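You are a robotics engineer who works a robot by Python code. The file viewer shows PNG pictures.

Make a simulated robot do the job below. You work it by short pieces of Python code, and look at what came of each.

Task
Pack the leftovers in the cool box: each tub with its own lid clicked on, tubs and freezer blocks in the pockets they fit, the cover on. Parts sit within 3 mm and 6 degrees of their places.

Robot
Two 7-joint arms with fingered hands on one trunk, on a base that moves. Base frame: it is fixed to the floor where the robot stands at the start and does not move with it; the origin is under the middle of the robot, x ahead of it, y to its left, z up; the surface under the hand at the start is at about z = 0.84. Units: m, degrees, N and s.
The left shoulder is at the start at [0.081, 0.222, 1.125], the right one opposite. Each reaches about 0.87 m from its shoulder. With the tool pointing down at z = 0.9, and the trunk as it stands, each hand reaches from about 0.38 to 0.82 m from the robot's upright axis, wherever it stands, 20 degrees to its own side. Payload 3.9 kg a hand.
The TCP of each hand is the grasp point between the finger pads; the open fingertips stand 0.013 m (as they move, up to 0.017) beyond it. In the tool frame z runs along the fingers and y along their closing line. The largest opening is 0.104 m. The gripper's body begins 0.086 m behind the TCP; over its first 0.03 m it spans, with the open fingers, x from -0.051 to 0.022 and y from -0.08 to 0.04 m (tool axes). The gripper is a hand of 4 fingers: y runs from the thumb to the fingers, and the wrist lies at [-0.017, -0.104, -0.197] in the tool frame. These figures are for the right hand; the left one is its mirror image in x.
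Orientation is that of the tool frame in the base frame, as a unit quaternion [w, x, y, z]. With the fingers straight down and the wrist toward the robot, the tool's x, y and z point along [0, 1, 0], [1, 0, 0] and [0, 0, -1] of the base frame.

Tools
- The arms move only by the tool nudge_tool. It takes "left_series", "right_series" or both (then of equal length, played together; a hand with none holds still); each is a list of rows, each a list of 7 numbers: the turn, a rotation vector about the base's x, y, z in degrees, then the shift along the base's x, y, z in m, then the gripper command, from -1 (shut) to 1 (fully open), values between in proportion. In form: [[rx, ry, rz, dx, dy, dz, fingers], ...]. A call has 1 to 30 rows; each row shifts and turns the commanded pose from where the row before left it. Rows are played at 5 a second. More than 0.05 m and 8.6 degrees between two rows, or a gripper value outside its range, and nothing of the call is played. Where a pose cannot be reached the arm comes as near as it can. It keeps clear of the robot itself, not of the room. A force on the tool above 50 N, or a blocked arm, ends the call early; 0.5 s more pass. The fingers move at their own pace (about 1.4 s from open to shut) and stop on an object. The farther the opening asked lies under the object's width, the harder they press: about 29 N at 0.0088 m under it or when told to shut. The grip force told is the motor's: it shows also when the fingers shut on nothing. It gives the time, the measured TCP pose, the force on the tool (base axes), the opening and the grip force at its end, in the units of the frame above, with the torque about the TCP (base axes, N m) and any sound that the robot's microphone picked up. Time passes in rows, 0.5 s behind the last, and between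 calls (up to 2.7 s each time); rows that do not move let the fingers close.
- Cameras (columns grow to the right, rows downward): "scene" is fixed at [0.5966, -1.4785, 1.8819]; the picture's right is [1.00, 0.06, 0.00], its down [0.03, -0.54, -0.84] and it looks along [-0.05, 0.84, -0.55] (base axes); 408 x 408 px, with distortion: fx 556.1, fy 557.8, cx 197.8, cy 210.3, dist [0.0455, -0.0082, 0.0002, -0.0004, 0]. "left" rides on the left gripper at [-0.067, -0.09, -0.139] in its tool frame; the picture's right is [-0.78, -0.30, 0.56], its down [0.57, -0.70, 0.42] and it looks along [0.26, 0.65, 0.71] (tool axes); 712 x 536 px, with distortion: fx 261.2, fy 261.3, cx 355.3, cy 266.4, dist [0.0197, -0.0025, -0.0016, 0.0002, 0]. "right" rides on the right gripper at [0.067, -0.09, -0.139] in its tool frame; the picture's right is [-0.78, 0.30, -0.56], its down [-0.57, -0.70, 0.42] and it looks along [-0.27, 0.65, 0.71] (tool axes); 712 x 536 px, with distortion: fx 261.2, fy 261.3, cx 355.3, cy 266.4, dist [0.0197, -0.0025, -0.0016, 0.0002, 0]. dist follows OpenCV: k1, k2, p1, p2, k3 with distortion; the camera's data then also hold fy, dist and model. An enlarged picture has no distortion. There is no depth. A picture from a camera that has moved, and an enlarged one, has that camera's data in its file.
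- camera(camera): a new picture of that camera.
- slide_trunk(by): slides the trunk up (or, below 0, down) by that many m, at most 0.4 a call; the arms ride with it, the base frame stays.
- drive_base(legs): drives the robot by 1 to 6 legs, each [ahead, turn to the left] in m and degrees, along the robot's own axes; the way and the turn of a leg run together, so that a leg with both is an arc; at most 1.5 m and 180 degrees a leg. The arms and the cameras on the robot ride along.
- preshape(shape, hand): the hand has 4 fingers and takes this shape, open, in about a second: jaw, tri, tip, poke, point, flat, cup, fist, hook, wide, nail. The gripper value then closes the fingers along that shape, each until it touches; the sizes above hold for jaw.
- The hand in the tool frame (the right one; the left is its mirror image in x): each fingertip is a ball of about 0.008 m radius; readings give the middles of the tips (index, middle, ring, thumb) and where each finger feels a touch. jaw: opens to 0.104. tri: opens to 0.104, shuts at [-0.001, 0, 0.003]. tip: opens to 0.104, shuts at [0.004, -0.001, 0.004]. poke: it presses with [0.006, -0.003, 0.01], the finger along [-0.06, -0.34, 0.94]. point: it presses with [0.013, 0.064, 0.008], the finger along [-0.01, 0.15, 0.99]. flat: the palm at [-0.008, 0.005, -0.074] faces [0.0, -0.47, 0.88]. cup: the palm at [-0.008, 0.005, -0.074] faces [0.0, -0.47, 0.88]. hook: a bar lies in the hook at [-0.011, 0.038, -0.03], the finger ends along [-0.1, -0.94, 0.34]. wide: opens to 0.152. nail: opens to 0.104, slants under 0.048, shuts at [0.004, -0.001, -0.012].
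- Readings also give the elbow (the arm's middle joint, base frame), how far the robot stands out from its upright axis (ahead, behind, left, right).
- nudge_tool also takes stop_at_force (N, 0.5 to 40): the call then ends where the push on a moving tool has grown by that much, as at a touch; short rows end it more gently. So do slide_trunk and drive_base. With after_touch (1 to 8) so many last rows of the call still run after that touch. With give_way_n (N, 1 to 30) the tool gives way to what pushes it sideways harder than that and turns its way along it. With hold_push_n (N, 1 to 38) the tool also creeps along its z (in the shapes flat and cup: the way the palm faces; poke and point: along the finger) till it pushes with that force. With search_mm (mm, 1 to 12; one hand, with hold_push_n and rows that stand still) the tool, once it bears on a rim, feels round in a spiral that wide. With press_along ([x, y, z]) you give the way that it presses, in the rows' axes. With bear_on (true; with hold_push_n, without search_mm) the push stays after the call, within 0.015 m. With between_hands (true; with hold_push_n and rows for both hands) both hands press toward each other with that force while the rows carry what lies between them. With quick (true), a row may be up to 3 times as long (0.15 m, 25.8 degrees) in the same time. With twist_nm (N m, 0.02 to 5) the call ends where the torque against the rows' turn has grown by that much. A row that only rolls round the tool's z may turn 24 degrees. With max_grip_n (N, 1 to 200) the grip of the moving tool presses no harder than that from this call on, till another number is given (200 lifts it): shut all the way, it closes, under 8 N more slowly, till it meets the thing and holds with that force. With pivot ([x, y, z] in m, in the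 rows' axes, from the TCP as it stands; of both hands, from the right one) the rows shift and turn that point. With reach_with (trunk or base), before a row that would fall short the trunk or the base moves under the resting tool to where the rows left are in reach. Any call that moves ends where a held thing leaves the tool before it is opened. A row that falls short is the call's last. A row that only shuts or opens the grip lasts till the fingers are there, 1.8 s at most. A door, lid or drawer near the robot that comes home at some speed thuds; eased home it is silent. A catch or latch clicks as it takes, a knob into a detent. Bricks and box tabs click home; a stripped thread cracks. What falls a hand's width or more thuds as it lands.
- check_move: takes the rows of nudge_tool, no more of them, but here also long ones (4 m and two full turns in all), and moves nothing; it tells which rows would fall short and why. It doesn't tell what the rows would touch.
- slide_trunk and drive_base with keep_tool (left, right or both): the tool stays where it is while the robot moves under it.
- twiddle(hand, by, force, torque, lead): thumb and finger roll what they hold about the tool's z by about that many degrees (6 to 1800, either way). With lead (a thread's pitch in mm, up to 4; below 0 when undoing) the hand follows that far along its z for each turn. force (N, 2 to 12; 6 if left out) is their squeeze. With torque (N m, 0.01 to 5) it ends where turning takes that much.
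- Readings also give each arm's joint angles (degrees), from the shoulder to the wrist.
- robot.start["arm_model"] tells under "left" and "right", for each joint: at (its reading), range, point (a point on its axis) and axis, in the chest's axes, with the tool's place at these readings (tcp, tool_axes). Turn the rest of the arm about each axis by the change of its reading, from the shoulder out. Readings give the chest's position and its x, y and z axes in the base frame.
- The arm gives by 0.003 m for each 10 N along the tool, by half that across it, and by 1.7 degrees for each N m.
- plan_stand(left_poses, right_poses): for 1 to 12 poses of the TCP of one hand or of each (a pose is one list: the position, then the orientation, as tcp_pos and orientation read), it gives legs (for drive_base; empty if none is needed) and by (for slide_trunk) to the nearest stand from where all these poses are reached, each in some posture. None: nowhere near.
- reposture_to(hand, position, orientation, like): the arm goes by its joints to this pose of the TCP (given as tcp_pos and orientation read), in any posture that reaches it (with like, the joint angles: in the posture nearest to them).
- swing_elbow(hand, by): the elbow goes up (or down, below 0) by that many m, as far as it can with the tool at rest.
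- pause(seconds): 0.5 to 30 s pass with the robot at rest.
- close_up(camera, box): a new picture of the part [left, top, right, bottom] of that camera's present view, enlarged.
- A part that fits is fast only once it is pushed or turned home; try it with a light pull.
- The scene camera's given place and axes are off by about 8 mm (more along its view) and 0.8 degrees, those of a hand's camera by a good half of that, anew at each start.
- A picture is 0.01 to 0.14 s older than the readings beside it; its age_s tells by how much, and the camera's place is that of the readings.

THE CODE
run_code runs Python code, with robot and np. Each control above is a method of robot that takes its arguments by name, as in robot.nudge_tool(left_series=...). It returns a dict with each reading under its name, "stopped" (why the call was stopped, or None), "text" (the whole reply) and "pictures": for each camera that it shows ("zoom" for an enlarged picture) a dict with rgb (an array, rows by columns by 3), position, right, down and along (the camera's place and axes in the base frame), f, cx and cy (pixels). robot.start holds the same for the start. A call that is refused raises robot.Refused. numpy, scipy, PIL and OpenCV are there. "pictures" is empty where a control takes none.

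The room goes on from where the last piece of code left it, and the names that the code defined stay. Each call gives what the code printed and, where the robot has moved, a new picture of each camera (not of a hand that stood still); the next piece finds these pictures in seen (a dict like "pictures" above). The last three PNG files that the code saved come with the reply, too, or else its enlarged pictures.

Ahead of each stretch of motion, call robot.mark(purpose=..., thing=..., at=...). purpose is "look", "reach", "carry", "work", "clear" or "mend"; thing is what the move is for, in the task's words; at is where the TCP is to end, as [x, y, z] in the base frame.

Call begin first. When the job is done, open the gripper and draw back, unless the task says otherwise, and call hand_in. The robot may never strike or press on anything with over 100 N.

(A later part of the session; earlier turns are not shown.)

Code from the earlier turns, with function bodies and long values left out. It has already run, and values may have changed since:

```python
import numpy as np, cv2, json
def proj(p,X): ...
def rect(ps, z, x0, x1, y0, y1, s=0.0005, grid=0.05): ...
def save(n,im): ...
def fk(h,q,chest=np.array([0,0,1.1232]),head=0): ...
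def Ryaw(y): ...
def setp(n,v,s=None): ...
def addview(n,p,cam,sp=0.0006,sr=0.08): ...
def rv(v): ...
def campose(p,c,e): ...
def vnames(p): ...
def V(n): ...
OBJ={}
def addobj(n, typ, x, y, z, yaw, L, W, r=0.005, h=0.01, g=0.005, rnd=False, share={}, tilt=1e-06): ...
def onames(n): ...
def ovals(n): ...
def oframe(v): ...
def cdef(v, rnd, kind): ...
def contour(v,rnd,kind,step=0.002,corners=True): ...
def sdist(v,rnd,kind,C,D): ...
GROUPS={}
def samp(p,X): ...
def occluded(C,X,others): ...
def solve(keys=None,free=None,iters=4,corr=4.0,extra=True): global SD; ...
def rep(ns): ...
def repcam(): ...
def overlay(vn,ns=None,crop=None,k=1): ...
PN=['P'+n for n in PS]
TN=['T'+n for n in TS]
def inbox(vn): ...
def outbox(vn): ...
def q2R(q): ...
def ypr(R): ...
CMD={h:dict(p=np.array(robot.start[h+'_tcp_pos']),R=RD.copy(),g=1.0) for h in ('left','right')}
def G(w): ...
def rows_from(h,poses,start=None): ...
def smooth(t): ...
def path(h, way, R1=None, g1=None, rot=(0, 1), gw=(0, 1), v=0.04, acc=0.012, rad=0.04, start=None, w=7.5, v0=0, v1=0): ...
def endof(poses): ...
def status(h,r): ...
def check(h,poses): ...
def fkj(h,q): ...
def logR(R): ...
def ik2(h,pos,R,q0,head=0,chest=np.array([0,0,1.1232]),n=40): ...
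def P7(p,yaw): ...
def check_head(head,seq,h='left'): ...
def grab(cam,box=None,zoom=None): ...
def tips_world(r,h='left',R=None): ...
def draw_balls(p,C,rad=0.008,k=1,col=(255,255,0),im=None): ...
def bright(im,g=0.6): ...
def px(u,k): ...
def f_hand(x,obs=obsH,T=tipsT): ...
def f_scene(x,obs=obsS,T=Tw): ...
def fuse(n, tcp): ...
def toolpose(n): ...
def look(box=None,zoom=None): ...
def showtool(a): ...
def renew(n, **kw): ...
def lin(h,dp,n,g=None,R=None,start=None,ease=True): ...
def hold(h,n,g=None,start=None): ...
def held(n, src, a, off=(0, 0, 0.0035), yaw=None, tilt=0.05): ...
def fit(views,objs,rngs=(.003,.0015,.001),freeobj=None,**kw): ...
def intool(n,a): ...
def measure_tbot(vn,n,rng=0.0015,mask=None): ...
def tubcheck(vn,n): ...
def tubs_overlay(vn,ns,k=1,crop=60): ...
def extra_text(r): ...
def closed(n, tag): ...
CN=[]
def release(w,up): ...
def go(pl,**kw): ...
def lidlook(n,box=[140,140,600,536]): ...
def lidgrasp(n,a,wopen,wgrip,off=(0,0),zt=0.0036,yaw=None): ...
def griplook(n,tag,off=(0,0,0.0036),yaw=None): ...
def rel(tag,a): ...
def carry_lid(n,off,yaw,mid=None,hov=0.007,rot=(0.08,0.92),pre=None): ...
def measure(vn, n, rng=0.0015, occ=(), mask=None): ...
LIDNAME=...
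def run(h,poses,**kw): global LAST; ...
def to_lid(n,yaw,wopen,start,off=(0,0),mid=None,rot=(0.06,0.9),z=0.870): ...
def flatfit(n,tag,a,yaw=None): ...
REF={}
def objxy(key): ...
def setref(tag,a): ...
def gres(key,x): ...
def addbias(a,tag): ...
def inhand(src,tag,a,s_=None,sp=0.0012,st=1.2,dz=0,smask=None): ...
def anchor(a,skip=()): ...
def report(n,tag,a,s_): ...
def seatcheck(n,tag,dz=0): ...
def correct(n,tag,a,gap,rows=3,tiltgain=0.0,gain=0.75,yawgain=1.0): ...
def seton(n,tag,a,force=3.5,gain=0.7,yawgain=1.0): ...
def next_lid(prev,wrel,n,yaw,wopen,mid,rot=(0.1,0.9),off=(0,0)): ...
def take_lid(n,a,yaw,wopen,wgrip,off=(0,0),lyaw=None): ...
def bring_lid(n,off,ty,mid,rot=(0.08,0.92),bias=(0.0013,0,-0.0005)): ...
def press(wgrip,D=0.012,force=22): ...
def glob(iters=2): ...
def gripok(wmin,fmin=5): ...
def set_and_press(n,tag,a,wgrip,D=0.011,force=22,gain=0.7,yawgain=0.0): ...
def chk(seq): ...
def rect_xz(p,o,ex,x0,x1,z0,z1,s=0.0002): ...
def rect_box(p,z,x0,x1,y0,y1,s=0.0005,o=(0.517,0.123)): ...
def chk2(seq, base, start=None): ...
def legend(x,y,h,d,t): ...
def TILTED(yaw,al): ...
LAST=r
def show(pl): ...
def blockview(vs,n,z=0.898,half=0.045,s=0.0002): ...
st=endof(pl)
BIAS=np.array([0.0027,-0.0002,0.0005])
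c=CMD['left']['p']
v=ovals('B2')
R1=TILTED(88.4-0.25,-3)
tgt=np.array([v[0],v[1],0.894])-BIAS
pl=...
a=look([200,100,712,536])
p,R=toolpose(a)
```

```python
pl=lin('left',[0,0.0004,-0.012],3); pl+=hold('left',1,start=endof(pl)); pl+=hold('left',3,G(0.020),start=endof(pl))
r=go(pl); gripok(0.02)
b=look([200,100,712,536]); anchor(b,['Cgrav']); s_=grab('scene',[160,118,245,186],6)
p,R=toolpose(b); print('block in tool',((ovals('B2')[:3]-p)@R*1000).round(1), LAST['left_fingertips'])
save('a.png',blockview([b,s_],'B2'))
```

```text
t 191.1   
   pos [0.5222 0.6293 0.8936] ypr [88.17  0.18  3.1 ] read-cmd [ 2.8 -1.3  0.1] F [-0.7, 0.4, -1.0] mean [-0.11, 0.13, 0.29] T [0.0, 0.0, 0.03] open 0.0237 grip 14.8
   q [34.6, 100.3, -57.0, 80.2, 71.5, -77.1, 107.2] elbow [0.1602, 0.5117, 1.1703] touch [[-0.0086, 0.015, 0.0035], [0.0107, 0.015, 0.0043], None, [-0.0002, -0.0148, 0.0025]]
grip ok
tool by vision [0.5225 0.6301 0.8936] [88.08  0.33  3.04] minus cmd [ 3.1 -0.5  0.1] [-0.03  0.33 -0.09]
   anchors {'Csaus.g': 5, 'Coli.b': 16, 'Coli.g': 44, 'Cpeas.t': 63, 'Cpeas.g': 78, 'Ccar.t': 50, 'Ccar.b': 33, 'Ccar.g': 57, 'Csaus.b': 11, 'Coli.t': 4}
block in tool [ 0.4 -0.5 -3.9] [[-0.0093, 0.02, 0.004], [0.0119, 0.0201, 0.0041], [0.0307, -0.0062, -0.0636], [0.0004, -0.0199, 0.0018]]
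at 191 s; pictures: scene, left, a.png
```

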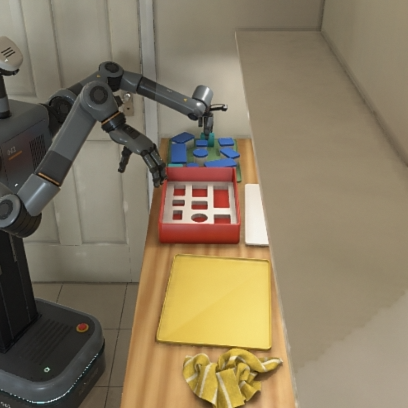

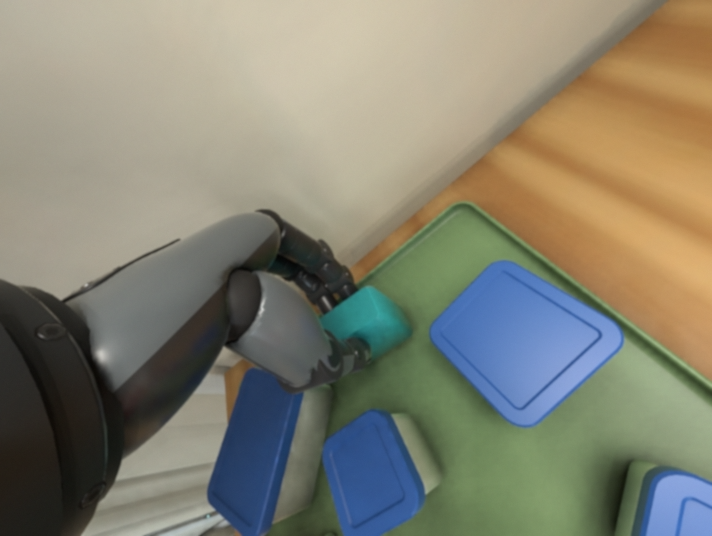

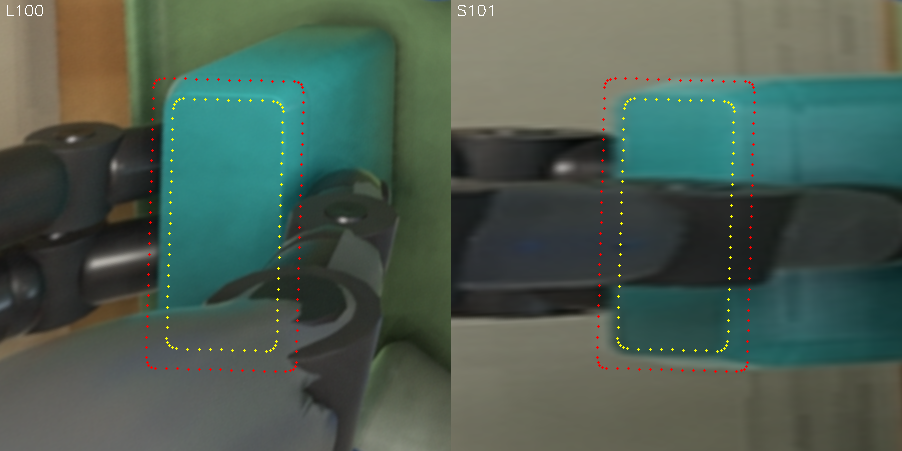

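```python
def Rz(y): return rv([0,0,np.radians(y)])
def setobj(n,a):
    p,R=toolpose(a); o,Ro=oframe(ovals(n)); REF.clear(); REF.update(off=(o-p)@R,Rrel=R.T@Ro,pts={})
def tool_for(o,Ro):
    R=Ro@REF['Rrel'].T; return np.array(o)-R@REF['off'],R
setobj('B2',b); REF['off']=np.array([0.0004,-0.0002,-0.0039]); BREF=b
P=ovals('Pb2'); HB=0.0545
tp,tR=tool_for([P[0],P[1],P[2]+HB+0.007],Rz(2.75)); print(tp,ypr(tR))
BIAS=np.array([0.002,0.0,0.0])
c=CMD['left']['p']; tgt=tp-BIAS
pl=path('left',[(c[0],c[1],0.985),(0.48,0.33,0.992),(tgt[0],tgt[1],0.985),tuple(tgt)],tR,rot=(0.1,0.8),rad=[0.045,0.12,0.04],v=0.048,acc=0.012)
show(pl)
robot.mark(purpose='carry',thing='freezer block',at=[P[0],P[1],0.895])
r=go(pl); gripok(0.02)
a=look([200,100,712,536]); anchor(a,['Cgrav']); s_=grab('scene',[150,170,215,245],6)
```

```text
[ 0.45089679 -0.01275844  0.91691895] [2.42 0.33 3.04]
[0.519 0.631 0.9  ] [88.15 -0.    3.  ] wrist dist 0.556 wrist [0.499 0.538 1.102]
[0.519 0.631 0.918] [88.15 -0.    3.  ] wrist dist 0.556 wrist [0.499 0.538 1.121]
[0.519 0.63  0.947] [88.15 -0.    3.  ] wrist dist 0.556 wrist [0.499 0.537 1.15 ]
[0.518 0.622 0.971] [88.01  0.    3.  ] wrist dist 0.552 wrist [0.498 0.529 1.173]
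[0.516 0.603 0.984] [8.593e+01 1.000e-02 2.990e+00] wrist dist 0.540 wrist [0.492 0.511 1.186]
[0.512 0.572 0.986] [8.238e+01 2.000e-02 2.990e+00] wrist dist 0.518 wrist [0.483 0.481 1.189]
[0.506 0.529 0.987] [7.647e+01 4.000e-02 2.980e+00] wrist dist 0.489 wrist [0.468 0.442 1.19 ]
[0.5   0.484 0.988] [69.17  0.07  2.96] wrist dist 0.461 wrist [0.451 0.403 1.191]
[0.495 0.444 0.989] [61.83  0.1   2.96] wrist dist 0.437 wrist [0.436 0.369 1.191]
[0.49  0.405 0.99 ] [54.5   0.13  2.95] wrist dist 0.417 wrist [0.422 0.339 1.192]
[0.486 0.368 0.991] [47.16  0.17  2.95] wrist dist 0.401 wrist [0.41  0.311 1.193]
[0.481 0.331 0.991] [39.83  0.2   2.96] wrist dist 0.387 wrist [0.399 0.284 1.193]
[0.477 0.294 0.991] [32.49  0.23  2.97] wrist dist 0.377 wrist [0.39  0.257 1.193]
[0.473 0.254 0.99 ] [25.15  0.26  2.98] wrist dist 0.371 wrist [0.382 0.229 1.192]
[0.469 0.212 0.99 ] [17.82  0.28  3.  ] wrist dist 0.368 wrist [0.375 0.198 1.192]
[0.465 0.165 0.989] [10.81  0.31  3.02] wrist dist 0.371 wrist [0.37  0.163 1.191]
[0.461 0.118 0.988] [5.15 0.32 3.03] wrist dist 0.379 wrist [0.366 0.126 1.19 ]
[0.457 0.072 0.987] [2.42 0.33 3.04] wrist dist 0.392 wrist [0.363 0.084 1.189]
[0.453 0.033 0.986] [2.42 0.33 3.04] wrist dist 0.408 wrist [0.359 0.045 1.188]
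[0.451 0.006 0.981] [2.42 0.33 3.04] wrist dist 0.420 wrist [0.357 0.018 1.184]
[ 0.449 -0.009  0.967] [2.42 0.33 3.04] wrist dist 0.426 wrist [0.355 0.003 1.169]
[ 0.449 -0.013  0.942] [2.42 0.33 3.04] wrist dist 0.426 wrist [ 3.550e-01 -1.000e-03  1.144e+00]
[ 0.449 -0.013  0.924] [2.42 0.33 3.04] wrist dist 0.426 wrist [ 3.550e-01 -1.000e-03  1.126e+00]
[ 0.449 -0.013  0.917] [2.42 0.33 3.04] wrist dist 0.426 wrist [ 3.550e-01 -1.000e-03  1.119e+00]
t 196.4   
   pos [ 0.4504 -0.0152  0.9161] ypr [2.36 0.47 2.99] read-cmd [ 1.5 -2.4 -0.8] F [-0.9, -0.1, -0.3] mean None T [0.0, -0.01, 0.02] open 0.0244 grip 14.9
   q [63.1, 54.2, -64.1, 117.1, 45.6, -94.1, 94.4] elbow [0.2974, 0.3413, 1.0865] touch [[-0.0094, 0.0148, 0.0037], [0.0117, 0.015, 0.0047], None, [0.0004, -0.0153, 0.0022]]
grip ok
tool by vision [ 0.4512 -0.0147  0.9167] [2.48 0.38 3.11] minus cmd [ 2.3 -2.  -0.2] [0.04 0.07 0.06]
   anchors {'Pcrk.t': 53, 'Pcar.t': 54, 'Psaus.t': 56, 'Ppeas.t': 26, 'Poli.t': 72, 'Pberr.t': 22, 'Pb1.t': 40, 'Pb2.t': 4}
at 196 s; pictures: scene, left, 725_zoom.png, 726_zoom.png, 727_zoom.png
```

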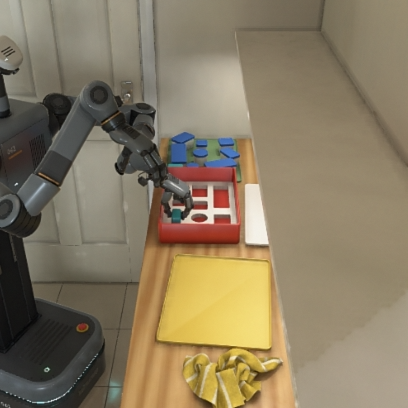

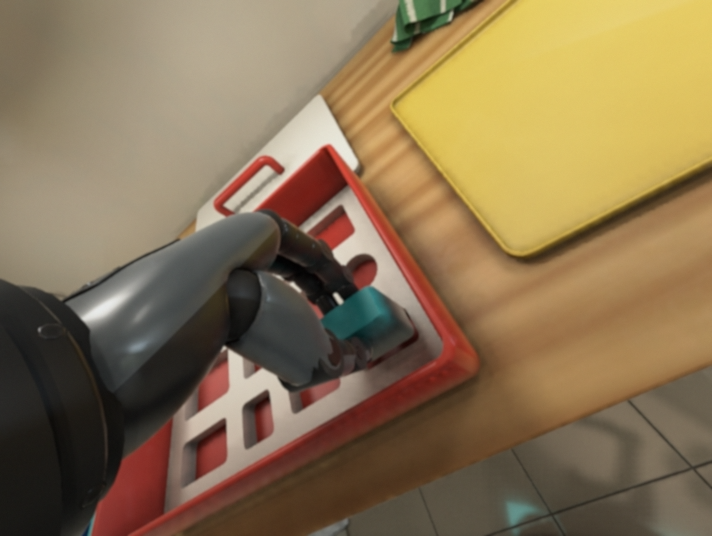

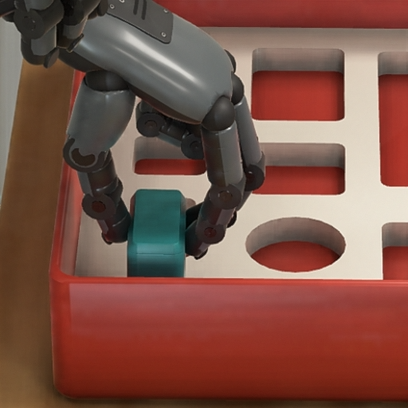

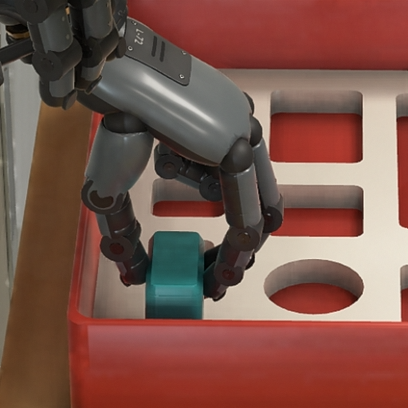

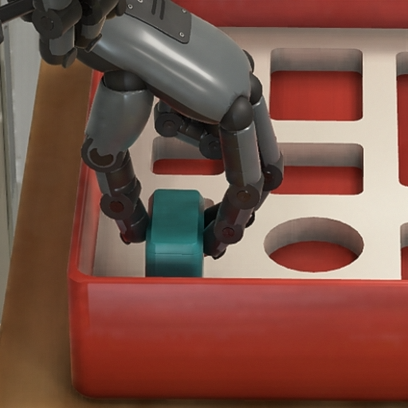

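```python
def wire(vn,o,Ro,L,W,H,r=0.003,k=3,crop=50,extra=(),levels=(0.003,None),gam=0.7):
    p=V(vn); im=bright(cv2.resize(p['rgb'],None,fx=k,fy=k,interpolation=cv2.INTER_CUBIC),gam); al=[]
    v=np.array([0,0,0,0,0,0,L,W,r,0.01,0.005]); X0=contour(v,False,'top',0.003)[0]
    def dots(X,col,keep=True):
        U=(proj(p,X)+.5)*k-.5
        if keep: al.append(U)
        for u in U:
            if np.abs(u).max()<1e4: cv2.circle(im,(int(u[0]*8),int(u[1]*8)),7,col,-1,cv2.LINE_AA,3)
    for d,col in ((levels[0],(255,255,0)),(H-0.003,(255,0,0))): dots((X0+[0,0,-d])@Ro.T+o,col)
    for n in extra: dots(contour(ovals(n),OBJ[n]['rnd'],'top',0.003)[0],(0,255,0))
    U=np.vstack(al); lo=np.maximum(U.min(0)-crop,0).astype(int); hi=(U.max(0)+crop).astype(int); return im[lo[1]:hi[1],lo[0]:hi[0]]
def hcat(ims):
    h=max(i.shape[0] for i in ims); return np.hstack([np.pad(i,((0,h-i.shape[0]),(0,4),(0,0))) for i in ims])
def objnow(a):
    p,R=toolpose(a); return p+R@REF['off'],R@REF['Rrel']
o,Ro=objnow(a); print('bottom - pocket mm',((o+Ro@[0,0,-HB]-P[:3])*1000).round(1))
save('a.png',hcat([wire(BREF,*objnow(BREF),.058,.030,HB),wire(a,o,Ro,.058,.030,HB,extra=['Pb2'])]))
save('b.png',wire(s_,o,Ro,.058,.030,HB,extra=['Pb2','Pberr'],k=3,crop=150))
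ex=np.array([np.cos(np.radians(2.75)),np.sin(np.radians(2.75)),0])
p,R=toolpose(a)
save('c.png',rect_xz(V(s_),[p[0],p[1],0],ex,-0.075,0.075,0.88,1.0))
```

```text
bottom - pocket mm [ 0.2 -2.   6.8]
at 196 s; pictures: a.png, b.png, c.png
```

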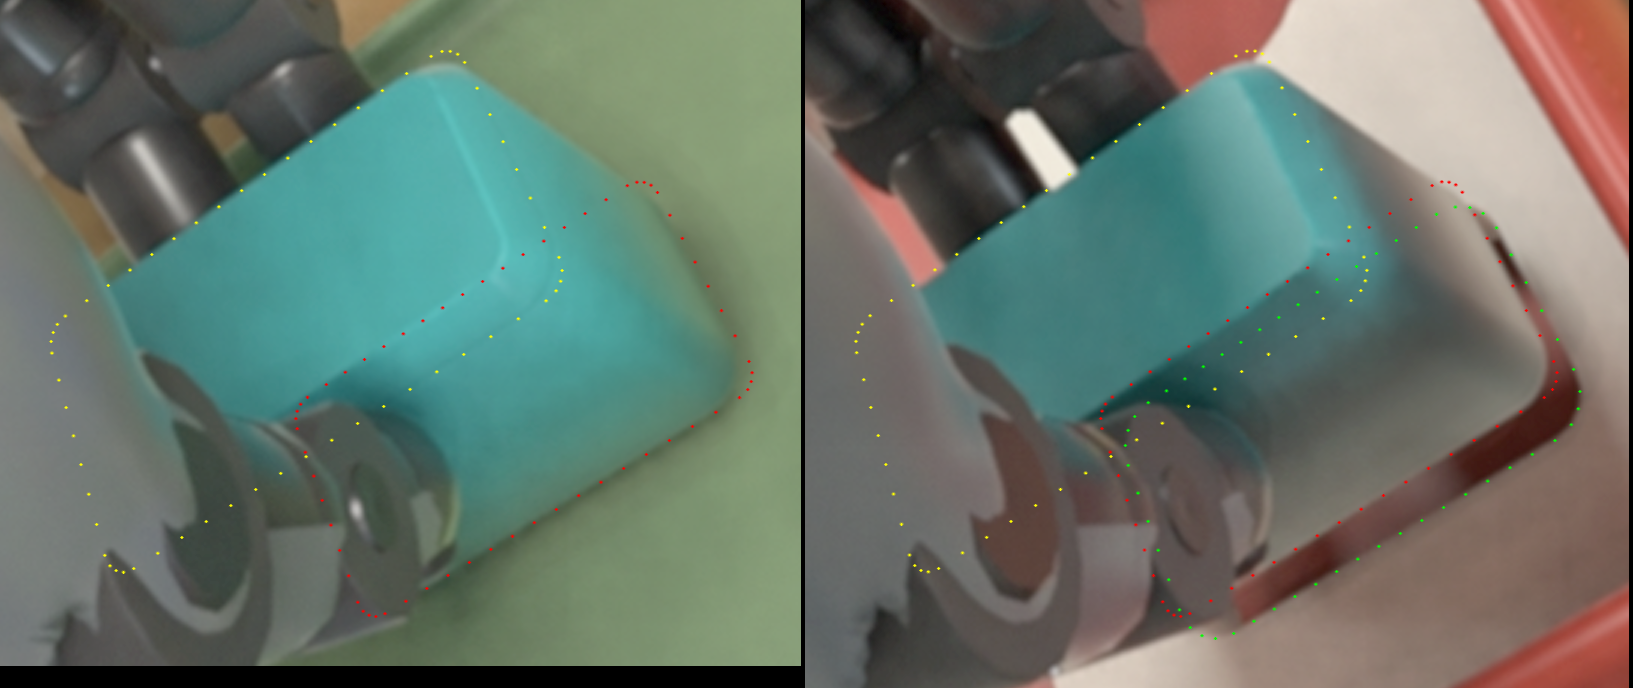

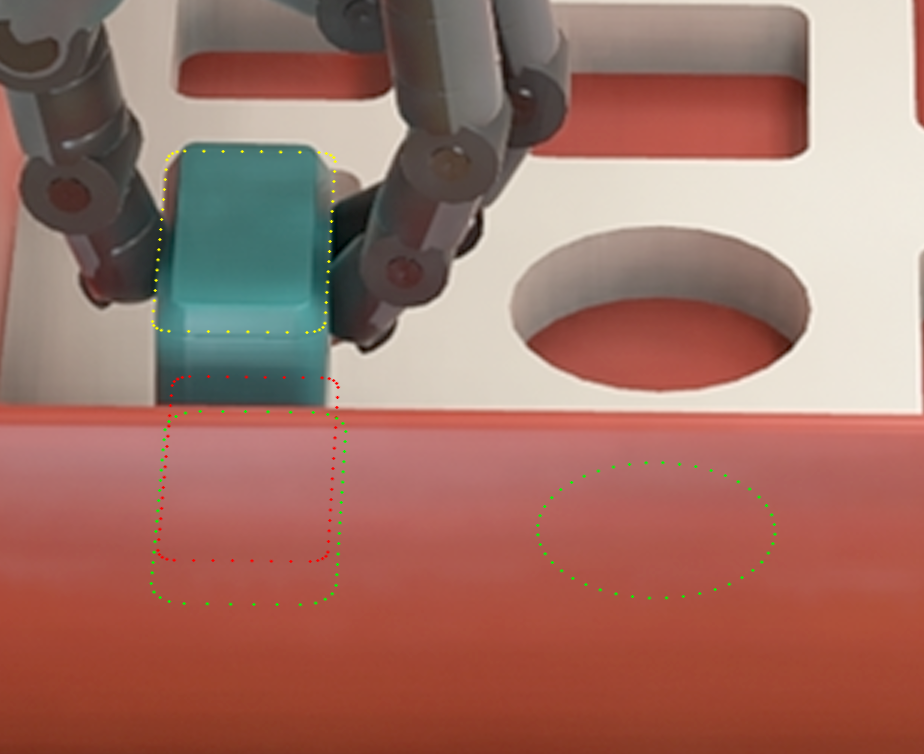

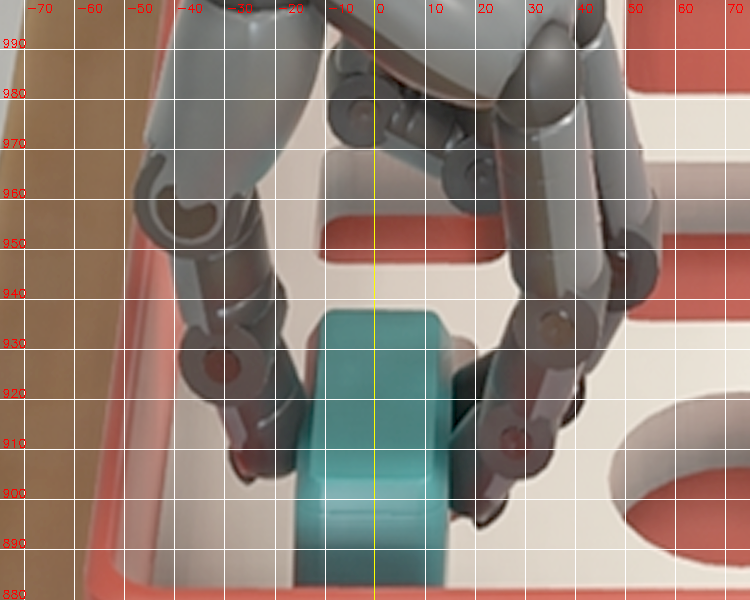

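```python
pl=lin('left',[-0.0001,0.0018,-0.003],1); pl+=lin('left',[0,0,-0.0205],6,start=endof(pl),ease=False); pl+=hold('left',1,start=endof(pl))
robot.mark(purpose='carry',thing='freezer block',at=[P[0],P[1],0.895])
r=go(pl,stop_at_force=4)
a=look([200,100,712,536]); anchor(a,['Cgrav']); s_=grab('scene',[150,170,215,245],6)
o,Ro=objnow(a); print('bottom - pocket mm',((o+Ro@[0,0,-HB]-P[:3])*1000).round(1))
save('a.png',hcat([wire(a,o,Ro,.058,.030,HB,r=.005,extra=['Pb2']),wire(s_,o,Ro,.058,.030,HB,r=.005,extra=['Pb2'],k=3,crop=170)]))
```

```text
t 198.2   
   pos [ 0.4501 -0.0114  0.8943] ypr [2.27 0.22 2.91] read-cmd [ 1.3 -0.4  0.9] F [-0.6, -0.3, 1.0] mean None T [-0.02, 0.0, 0.02] open 0.0244 grip 14.6
   q [61.0, 53.9, -65.7, 116.5, 42.8, -92.1, 95.0] elbow [0.2939, 0.3439, 1.0774] touch [[-0.0088, 0.0153, 0.004], [0.011, 0.0145, 0.0045], None, [0.0007, -0.0154, 0.0028]]
tool by vision [ 0.4511 -0.0123  0.8936] [2.37 0.33 3.08] minus cmd [ 2.3 -1.3  0.1] [-0.01  0.04 -0.05]
   anchors {'Pcrk.t': 48, 'Pcar.t': 20, 'Psaus.t': 24, 'Ppeas.t': 33, 'Poli.t': 72, 'Pgrav.t': 4, 'Pberr.t': 22, 'Pb1.t': 43}
bottom - pocket mm [  0.2   0.5 -16.4]
at 198 s; pictures: scene, left, a.png
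```

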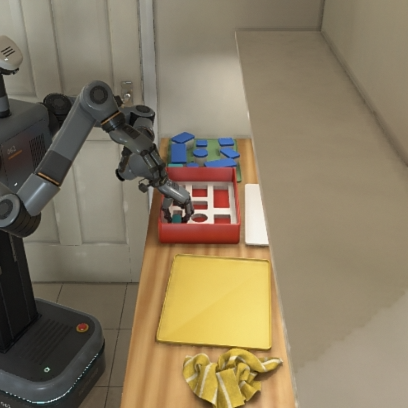

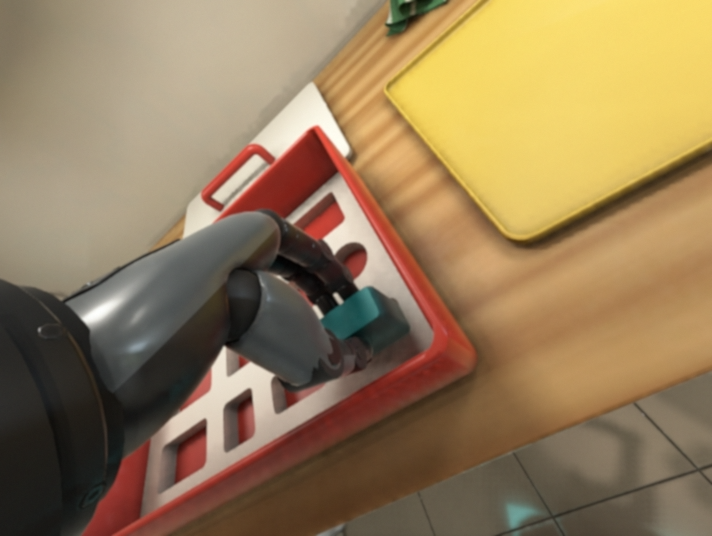

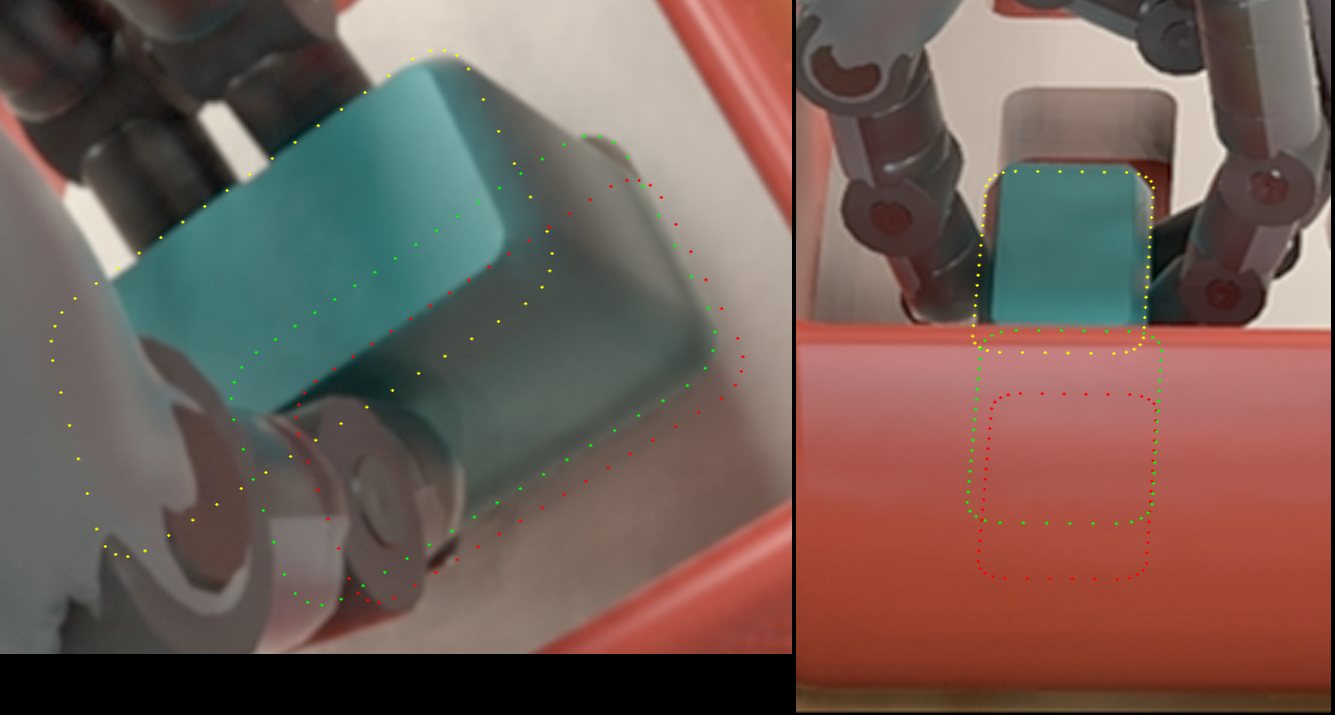

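```python
robot.mark(purpose='clear',thing='freezer block',at=[P[0],P[1],0.95])
pl=hold('left',2,G(0.033)); st=endof(pl); c=st['p']
v=ovals('Cdump'); R1=Ryaw(np.degrees(v[3])); BIAS=np.array([0.0025,0.0003,0.0])
tgt=v[:3]+[0,0,0.015]-R1[:,1]*0.0015-BIAS
pl2=path('left',[(c[0]+0.003,c[1],0.955),(tgt[0]+0.01,0.33,0.955),(tgt[0],tgt[1],0.945),tuple(tgt)],R1,G(0.065),rot=(0.15,0.8),gw=(0.3,0.8),rad=[0.03,0.08,0.028],v=0.048,acc=0.012,start=st)
show(pl+pl2)
r=go(pl+pl2[:3])
```

```text
[ 0.449 -0.011  0.893] [2.42 0.33 3.04] wrist dist 0.426 wrist [3.550e-01 1.000e-03 1.096e+00]
[ 0.449 -0.011  0.893] [2.42 0.33 3.04] wrist dist 0.426 wrist [3.550e-01 1.000e-03 1.096e+00]
[ 0.449 -0.011  0.9  ] [2.42 0.33 3.04] wrist dist 0.425 wrist [3.550e-01 1.000e-03 1.102e+00]
[ 0.45  -0.011  0.917] [2.42 0.33 3.04] wrist dist 0.425 wrist [3.560e-01 1.000e-03 1.119e+00]
[ 0.451 -0.008  0.94 ] [2.42 0.33 3.04] wrist dist 0.425 wrist [0.357 0.003 1.142]
[0.45  0.004 0.952] [2.42 0.33 3.04] wrist dist 0.418 wrist [0.356 0.015 1.155]
[0.449 0.027 0.955] [2.45 0.33 3.01] wrist dist 0.404 wrist [0.355 0.039 1.157]
[0.446 0.061 0.955] [2.68 0.31 2.81] wrist dist 0.383 wrist [0.351 0.073 1.157]
[0.442 0.105 0.955] [3.08 0.28 2.45] wrist dist 0.359 wrist [0.346 0.116 1.156]
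[0.438 0.151 0.955] [3.58 0.24 2.01] wrist dist 0.338 wrist [0.34  0.161 1.156]
[0.435 0.196 0.955] [4.12 0.19 1.52] wrist dist 0.323 wrist [0.335 0.205 1.155]
[0.431 0.242 0.955] [4.67 0.13 1.04] wrist dist 0.313 wrist [0.329 0.25  1.154]
[0.427 0.287 0.955] [5.17 0.08 0.59] wrist dist 0.309 wrist [0.324 0.295 1.153]
[0.423 0.333 0.953] [5.59 0.03 0.23] wrist dist 0.312 wrist [0.319 0.339 1.151]
[0.42  0.378 0.951] [5.84 0.   0.  ] wrist dist 0.322 wrist [0.314 0.384 1.148]
[0.417 0.414 0.948] [5.84 0.   0.  ] wrist dist 0.335 wrist [0.311 0.42  1.145]
[0.415 0.44  0.945] [5.84 0.   0.  ] wrist dist 0.346 wrist [0.309 0.446 1.142]
[0.414 0.453 0.933] [5.84 0.   0.  ] wrist dist 0.352 wrist [0.308 0.46  1.13 ]
[0.413 0.457 0.917] [5.84 0.   0.  ] wrist dist 0.354 wrist [0.308 0.463 1.114]
[0.413 0.457 0.911] [5.84 0.   0.  ] wrist dist 0.354 wrist [0.308 0.463 1.108]
t 200.2   
   pos [ 0.4529 -0.0096  0.9392] ypr [2.27 0.22 2.91] read-cmd [ 2.1 -1.1 -0.5] F [0.2, -0.2, -0.3] mean None T [-0.03, -0.01, -0.02] open 0.0329 grip 0.1
   q [64.6, 55.5, -62.1, 117.8, 48.3, -95.4, 93.2] elbow [0.2985, 0.3468, 1.0983] touch None
at 200 s; pictures: scene, left
```

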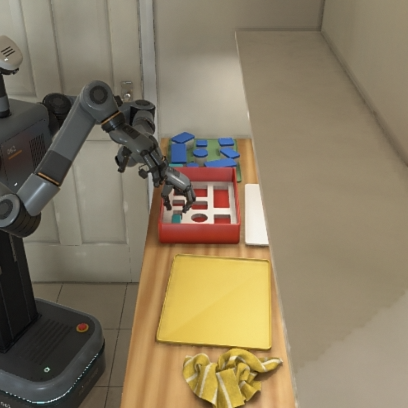

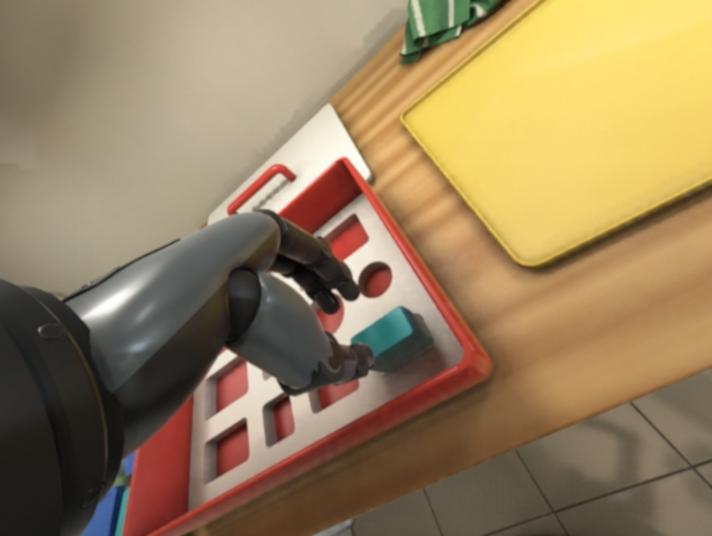

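```python
a=look([200,100,712,536]); 
setp('B2.x',P[0],.01); setp('B2.y',P[1],.01); setp('B2.yaw',np.radians(2.75),.1); setp('B2.z',0.898,.002)
def anchor(a,skip=()):
    fn={f'v{a}.{i}' for i in range(6)}
    for rng in (.003,.0012):
        for m in TN+CN:
            if m not in skip: measure(a,m,rng,occ=['B1','B2']+CN)
        for m in PN:
            if m not in skip: measure(a,m,rng,mask=inbox(a),occ=['B1','B2']+CN)
        solve(keys=[k for k in GROUPS if k[0]==a and k[1][0]!='H'],free=lambda m:m in fn,iters=3,extra=False)
    showtool(a); print('   anchors',{k[1]+'.'+k[2][0]:len(GROUPS[k]['uv']) for k in GROUPS if k[0]==a})
PN.remove('Pb2'); anchor(a); s_=grab('scene',[150,170,215,245],6)
save('a.png',blockview([a,s_],'B2'))
c=CMD['left']['p']
pl=path('left',[(c[0]+0.006,c[1]+0.01,0.956),(0.475,0.26,0.956),(tgt[0],tgt[1],0.945),tuple(tgt)],R1,G(0.065),rot=(0.1,0.8),gw=(0.2,0.8),rad=[0.03,0.15,0.028],v=0.048,acc=0.012)
robot.mark(purpose='reach',thing='tub of dumplings',at=[v[0],v[1],0.8955])
r=go(pl)
a=look([200,100,712,536]); anchor(a); s_=grab('scene',[160,118,245,186],6)
fit([a,s_],['Cdump','Cgrav','Cberr'],rngs=(.002,.001)); rep(['Cdump','Cgrav','Cberr']); intool('Cdump',a)
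save('b.png',tubs_overlay(a,['Cdump','Cgrav','Cberr'],1,40))
```

```text
tool by vision [ 0.4534 -0.0099  0.9392] [2.45 0.36 3.06] minus cmd [ 2.6 -1.4 -0.6] [0.03 0.02 0.03]
   anchors {'Pdump.t': 11, 'Pcrk.t': 77, 'Pcar.t': 92, 'Psaus.t': 95, 'Ppeas.t': 13, 'Poli.t': 67, 'Pgrav.t': 36, 'Pberr.t': 51, 'Pb1.t': 39}
t 203.9   
   pos [0.4153 0.4548 0.91  ] ypr [ 5.84 -0.32  0.02] read-cmd [ 2.  -1.8 -0.8] F [-0.9, -0.4, -0.5] mean None T [-0.01, 0.02, -0.03] open 0.0646 grip 0.1
   q [39.1, 139.7, -80.4, 132.9, 55.5, -17.4, 71.6] elbow [0.0222, 0.4881, 1.3014] touch None
tool by vision [0.416  0.4559 0.91  ] [ 5.74 -0.33  0.2 ] minus cmd [ 2.7 -0.7 -0.8] [-0.34  0.16 -0.11]
   anchors {'Cgrav.t': 4, 'Cgrav.b': 16, 'Cgrav.g': 26, 'Cberr.t': 10, 'Cberr.b': 10, 'Cberr.g': 51, 'Ccrk.t': 71, 'Ccrk.b': 51, 'Ccrk.g': 96, 'Csaus.t': 50, 'Csaus.b': 14, 'Csaus.g': 22, 'Coli.t': 5, 'Coli.b': 6, 'Cdump.t': 48, 'Cdump.b': 34, 'Cdump.g': 108, 'Ccar.t': 7, 'Ccar.b': 5, 'Ccar.g': 47, 'Pdump.t': 7, 'Pcar.t': 35, 'Psaus.t': 34}
Cdump    x0.4172 y0.4570 z0.8957 yaw   5.84 L155.8 W59.0 r9.3 h9.7 g6.5  S94:106/0.21 L95:90/0.12 L97:89/0.06 L108:190/0.10 S109:108/0.20
Cgrav    x0.5024 y0.4657 z0.8959 yaw  30.02 L58.7 W58.7 r9.3 h9.7 g6.5  S94:56/0.10 L108:51/0.02 S109:58/0.11
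Cberr    x0.4786 y0.3523 z0.8960 yaw -31.98 L45.7 W45.7 r9.3 h9.7 g6.5  L73:67/0.05 L75:70/0.05 L77:68/0.05 L108:71/0.10 S109:14/0.10
Cdump in tool [ 1.12  1.47 14.21] rot vs tool (base axes) [ 0.32 -0.13  0.08] sd [0.04, 0.07, 0.07, 0.05, 0.0, 0.0]
at 204 s; pictures: scene, left, a.png, b.png
```

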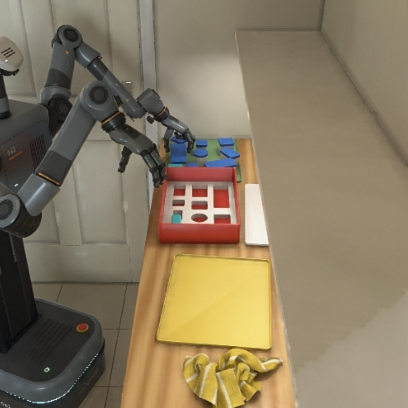

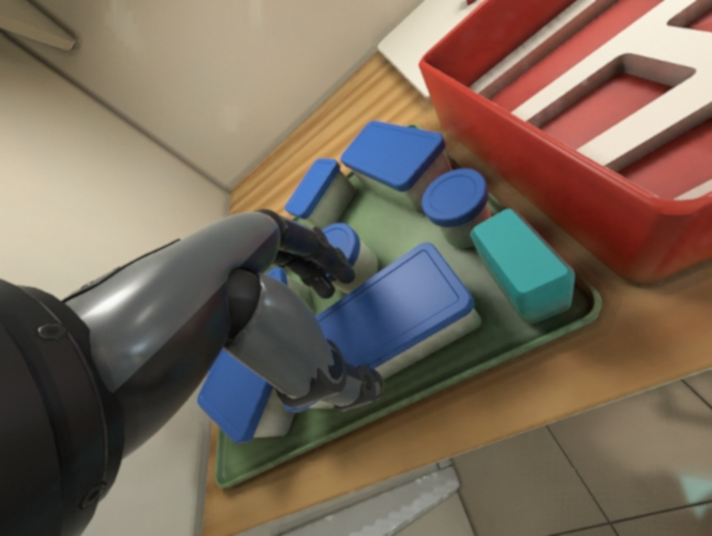

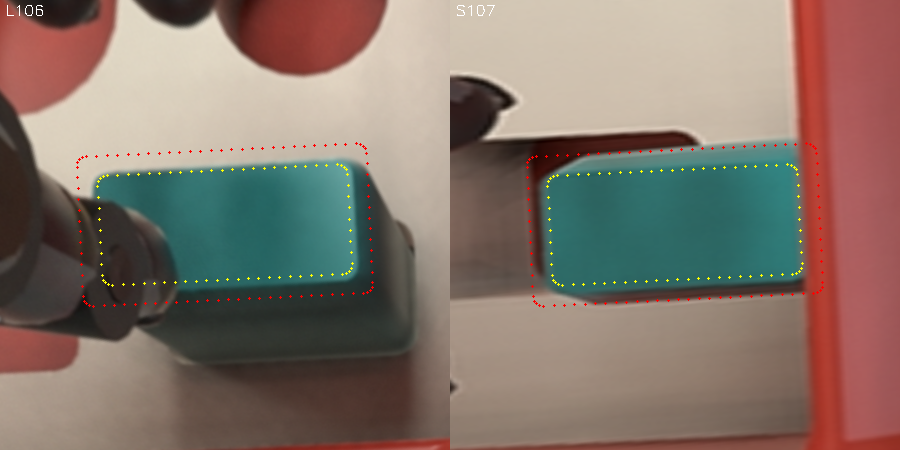

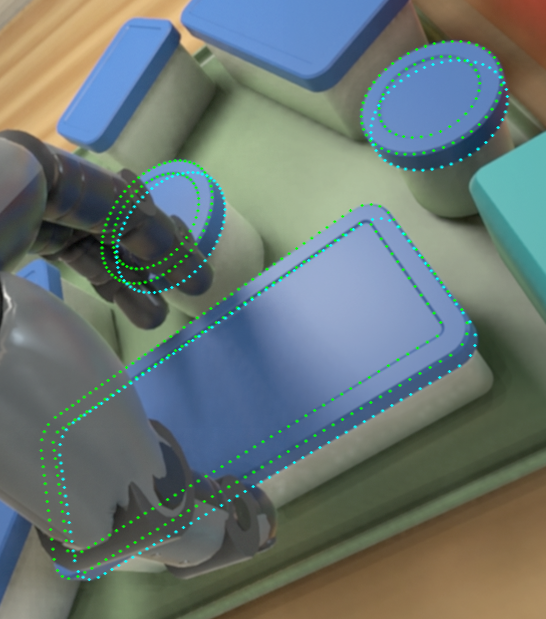

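```python
def tubgrip(n,a,wgrip,depth=0.0005,yoff=0.0,xoff=0.0,rel_tilt=0.0,yaw=None):
    # down round the lid's skirt, then shut; yoff: the lid lies that far toward the fingers while the hand comes down
    p,R=toolpose(a); v=ovals(n); Rw=TILTED(np.degrees(v[3]) if yaw is None else yaw,rel_tilt)
    want=v[:3]-[0,0,depth]-Rw[:,1]*yoff-Rw[:,0]*xoff; d=want-p
    Rn=rv(0.7*logR(Rw@R.T))@CMD['left']['R']; print('shift mm',(d*1000).round(1))
    pl=lin('left',[d[0]*0.85,d[1]*0.85,d[2]*0.3],1,R=Rn); pl+=lin('left',[0,0,d[2]*0.7],3,start=endof(pl)); pl+=hold('left',1,start=endof(pl))
    s=Rw[:,1]*yoff; s[2]=0; st=endof(pl)
    pl+=[(st['p']+s,st['R'],G(wgrip))]*3
    return go(pl)
r=tubgrip('Cdump',a,0.0445,yoff=0.0015); gripok(0.045)
b=look([200,100,712,536]); anchor(b,['Cdump','Cgrav'])
held('Hd0','Cdump',b,off=(0,0,-0.0005),yaw=5.84,tilt=1e-6); setp('Hd0.z',0.8958,1e-6); fit([b],['Hd0']); rep(['Hd0']); intool('Hd0',b); setref('Hd0',b)
save('a.png',tubs_overlay(b,['Hd0'],2,60))
if gripok(0.045):
    robot.mark(purpose='work',thing='lid of the tub of dumplings',at=[0.417,0.457,0.908])
    pl=lin('left',[0,0,0.012],3); pl+=hold('left',3,start=endof(pl)); r=go(pl)
    a=look([200,100,712,536]); s_=grab('scene',[160,118,245,186],6); anchor(a,['Cdump','Cgrav']); inhand('Cdump','Hd1',a,s_)
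    save('b.png',tubs_overlay(a,['Hd1'],2,60)); save('c.png',tubs_overlay(s_,['Hd1'],2,160))
```

```text
shift mm [ -0.2   1.  -14.7]
t 206.0   
   pos [0.4173 0.4568 0.8947] ypr [ 5.68  0.24 -0.09] read-cmd [ 2.6 -0.8 -1.3] F [0.0, -0.2, 0.0] mean [-0.12, -0.23, -0.09] T [0.03, 0.03, 0.03] open 0.0498 grip 25.9
   q [41.6, 137.2, -84.5, 131.8, 48.8, -18.2, 75.8] elbow [0.0248, 0.4963, 1.2907] touch [[-0.0101, 0.0302, 0.0035], [0.0109, 0.03, 0.0051], None, [0.0006, -0.0292, 0.0036]]
grip ok
tool by vision [0.4169 0.4563 0.8963] [5.88 0.12 0.2 ] minus cmd [ 2.2 -1.3  0.2] [-0.13  0.31 -0.01]
   anchors {'Cberr.t': 12, 'Cberr.b': 9, 'Cberr.g': 48, 'Ccrk.t': 75, 'Ccrk.b': 52, 'Ccrk.g': 95, 'Csaus.t': 49, 'Csaus.b': 12, 'Csaus.g': 14, 'Coli.b': 4, 'Ccar.t': 11, 'Ccar.b': 5, 'Ccar.g': 36, 'Pcar.t': 13, 'Psaus.t': 17}
Hd0      x0.4177 y0.4571 z0.8958 yaw   5.59 L155.8 W59.0 r9.3 h9.7 g6.5  L110:196/0.09
Hd0 in tool [0.7  0.82 0.29] rot vs tool (base axes) [-0.1  -0.18 -0.29] sd [0.14, 0.14, 0.0, 0.11, 0.0, 0.0]
grip ok
t 207.7   
   pos [0.4182 0.4545 0.9071] ypr [ 5.68  0.16 -0.01] read-cmd [ 3.5 -3.1 -0.9] F [-0.9, 0.1, -2.9] mean [-0.13, 0.41, -2.69] T [0.0, 0.02, 0.02] open 0.0499 grip 19.3
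   q [39.5, 139.0, -80.8, 132.6, 54.0, -18.1, 72.6] elbow [0.0223, 0.4919, 1.3024] touch [[-0.01, 0.0299, 0.0044], [0.0109, 0.0301, 0.0035], None, [0.0006, -0.0301, 0.0033]]
tool by vision [0.4181 0.4563 0.9072] [5.8  0.19 0.15] minus cmd [ 3.4 -1.3 -0.8] [-0.05  0.26 -0.1 ]
   anchors {'Cberr.t': 10, 'Cberr.b': 8, 'Cberr.g': 51, 'Ccrk.t': 72, 'Ccrk.b': 50, 'Ccrk.g': 96, 'Csaus.t': 50, 'Csaus.b': 13, 'Csaus.g': 18, 'Coli.b': 5, 'Ccar.t': 9, 'Ccar.b': 6, 'Ccar.g': 55, 'Pdump.t': 4, 'Pcar.t': 30, 'Psaus.t': 29}
hand only: Hd1 in tool [0.6  0.5  0.62] rot vs tool (base axes) [ 0.07 -0.14 -0.23] sd [0.31, 0.1, 0.54, 0.26, 0.38, 0.38]
Hd1      x0.4180 y0.4569 z0.9075 yaw   5.56 L155.8 W59.0 r9.3 h9.7 g6.5 tilt 0.1 0.7 L111:197/0.03 S112:112/0.31
Hd1 in tool [ 0.61  0.   -0.31] rot vs tool (base axes) [-0.04  0.54 -0.24] sd [0.1, 0.09, 0.22, 0.13, 0.24, 0.23]
at 208 s; pictures: scene, left, a.png, b.png, c.png
```

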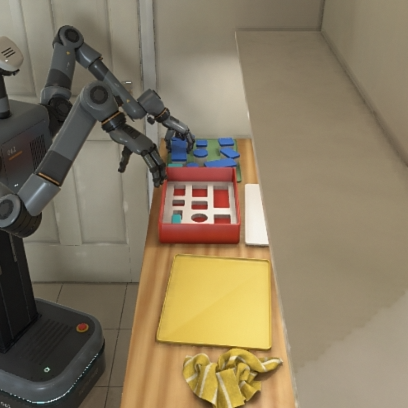

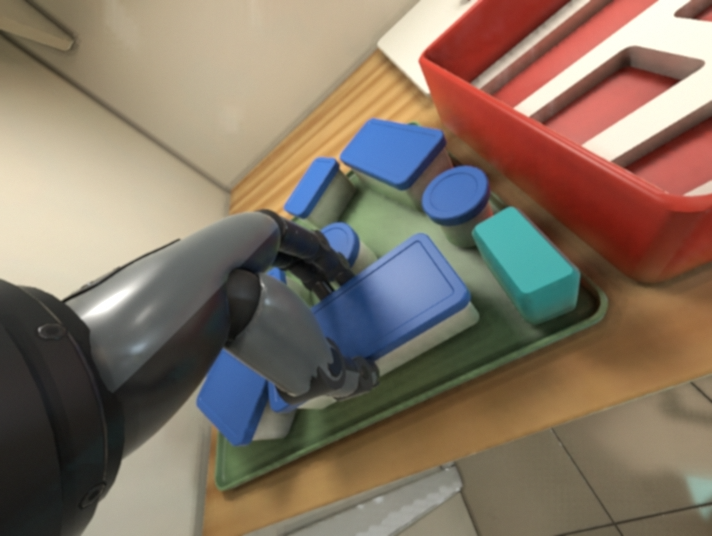

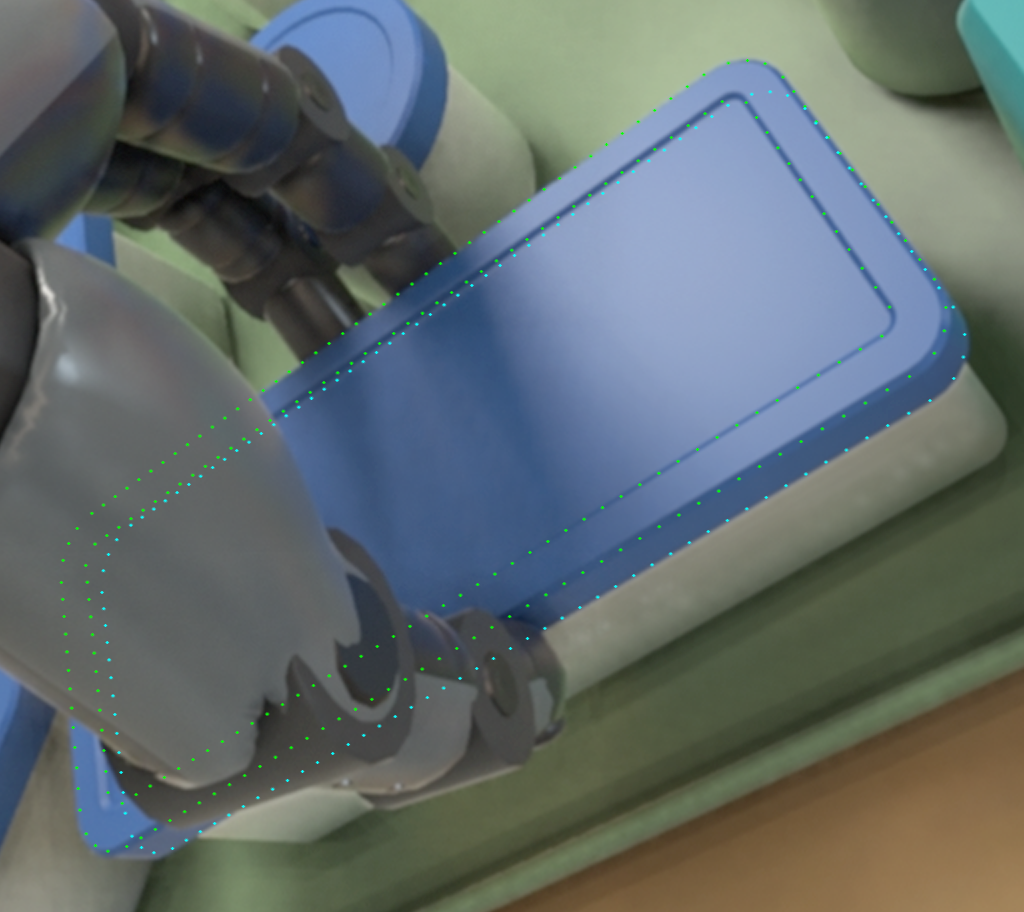

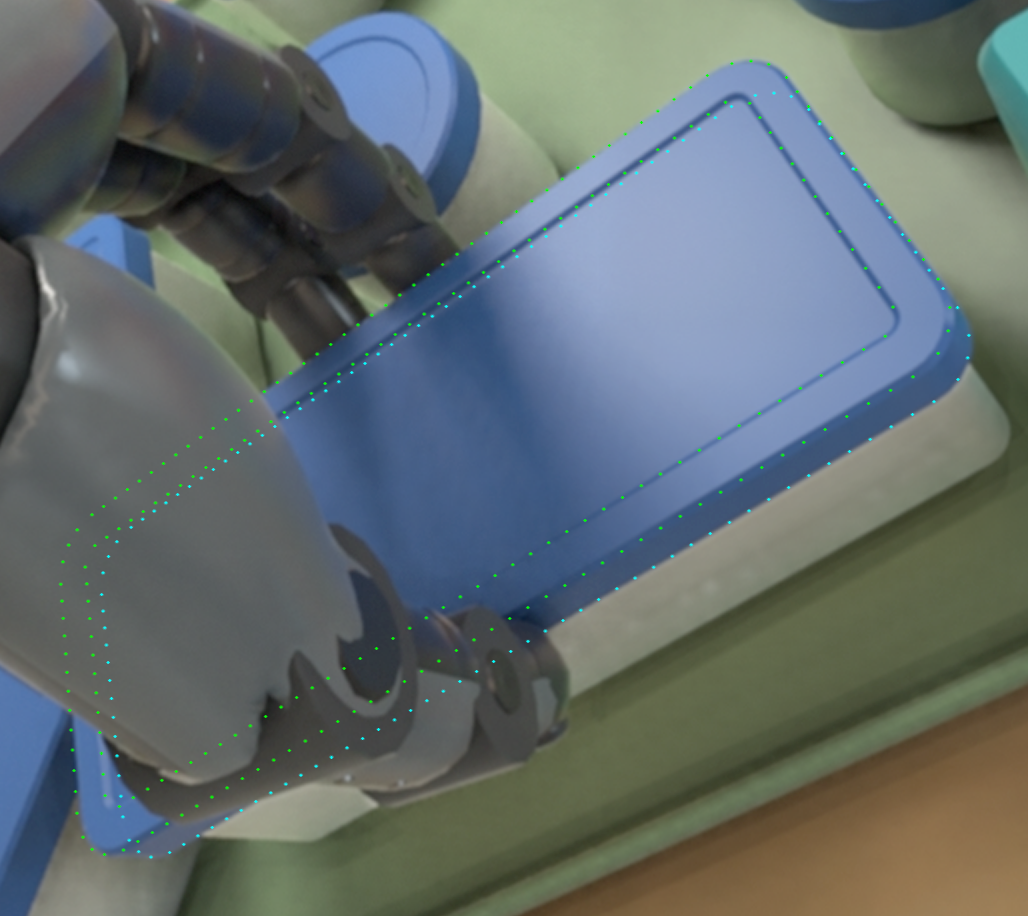

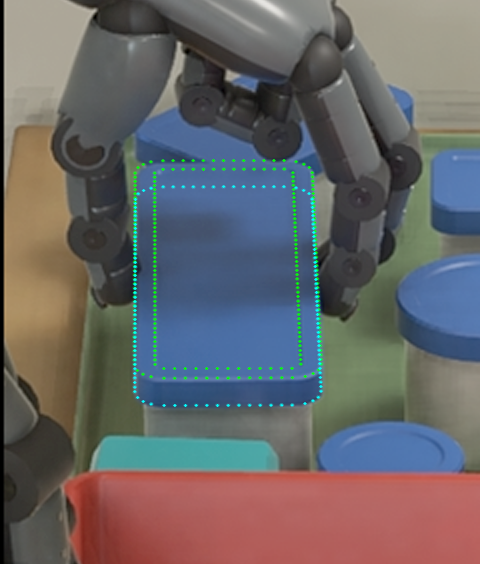

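```python
p,R=toolpose(a); ex=R[:,1]
ims=[]
for xo in (0.011,-0.010,0.0):
    o=p+R[:,0]*xo
    im=rect_xz(V(s_),[o[0],o[1],p[2]],ex,*((0.02,0.075) if xo else (-0.075,-0.02)),-0.02,0.06,s=0.00015); ims.append(im)
save('a.png',hcat(ims)); print(LAST['left_fingertips'])
rep(['rim'])
```

```text
[[-0.0101, 0.0356, 0.0039], [0.0105, 0.0356, 0.0044], [0.0302, -0.0052, -0.0641], [0.0008, -0.0349, 0.0031]]
rim      x0.5160 y0.1270 z0.9170 yaw   2.40 L365.0 W255.0 r5.0 h75.0 g5.0
at 208 s; pictures: a.png
```

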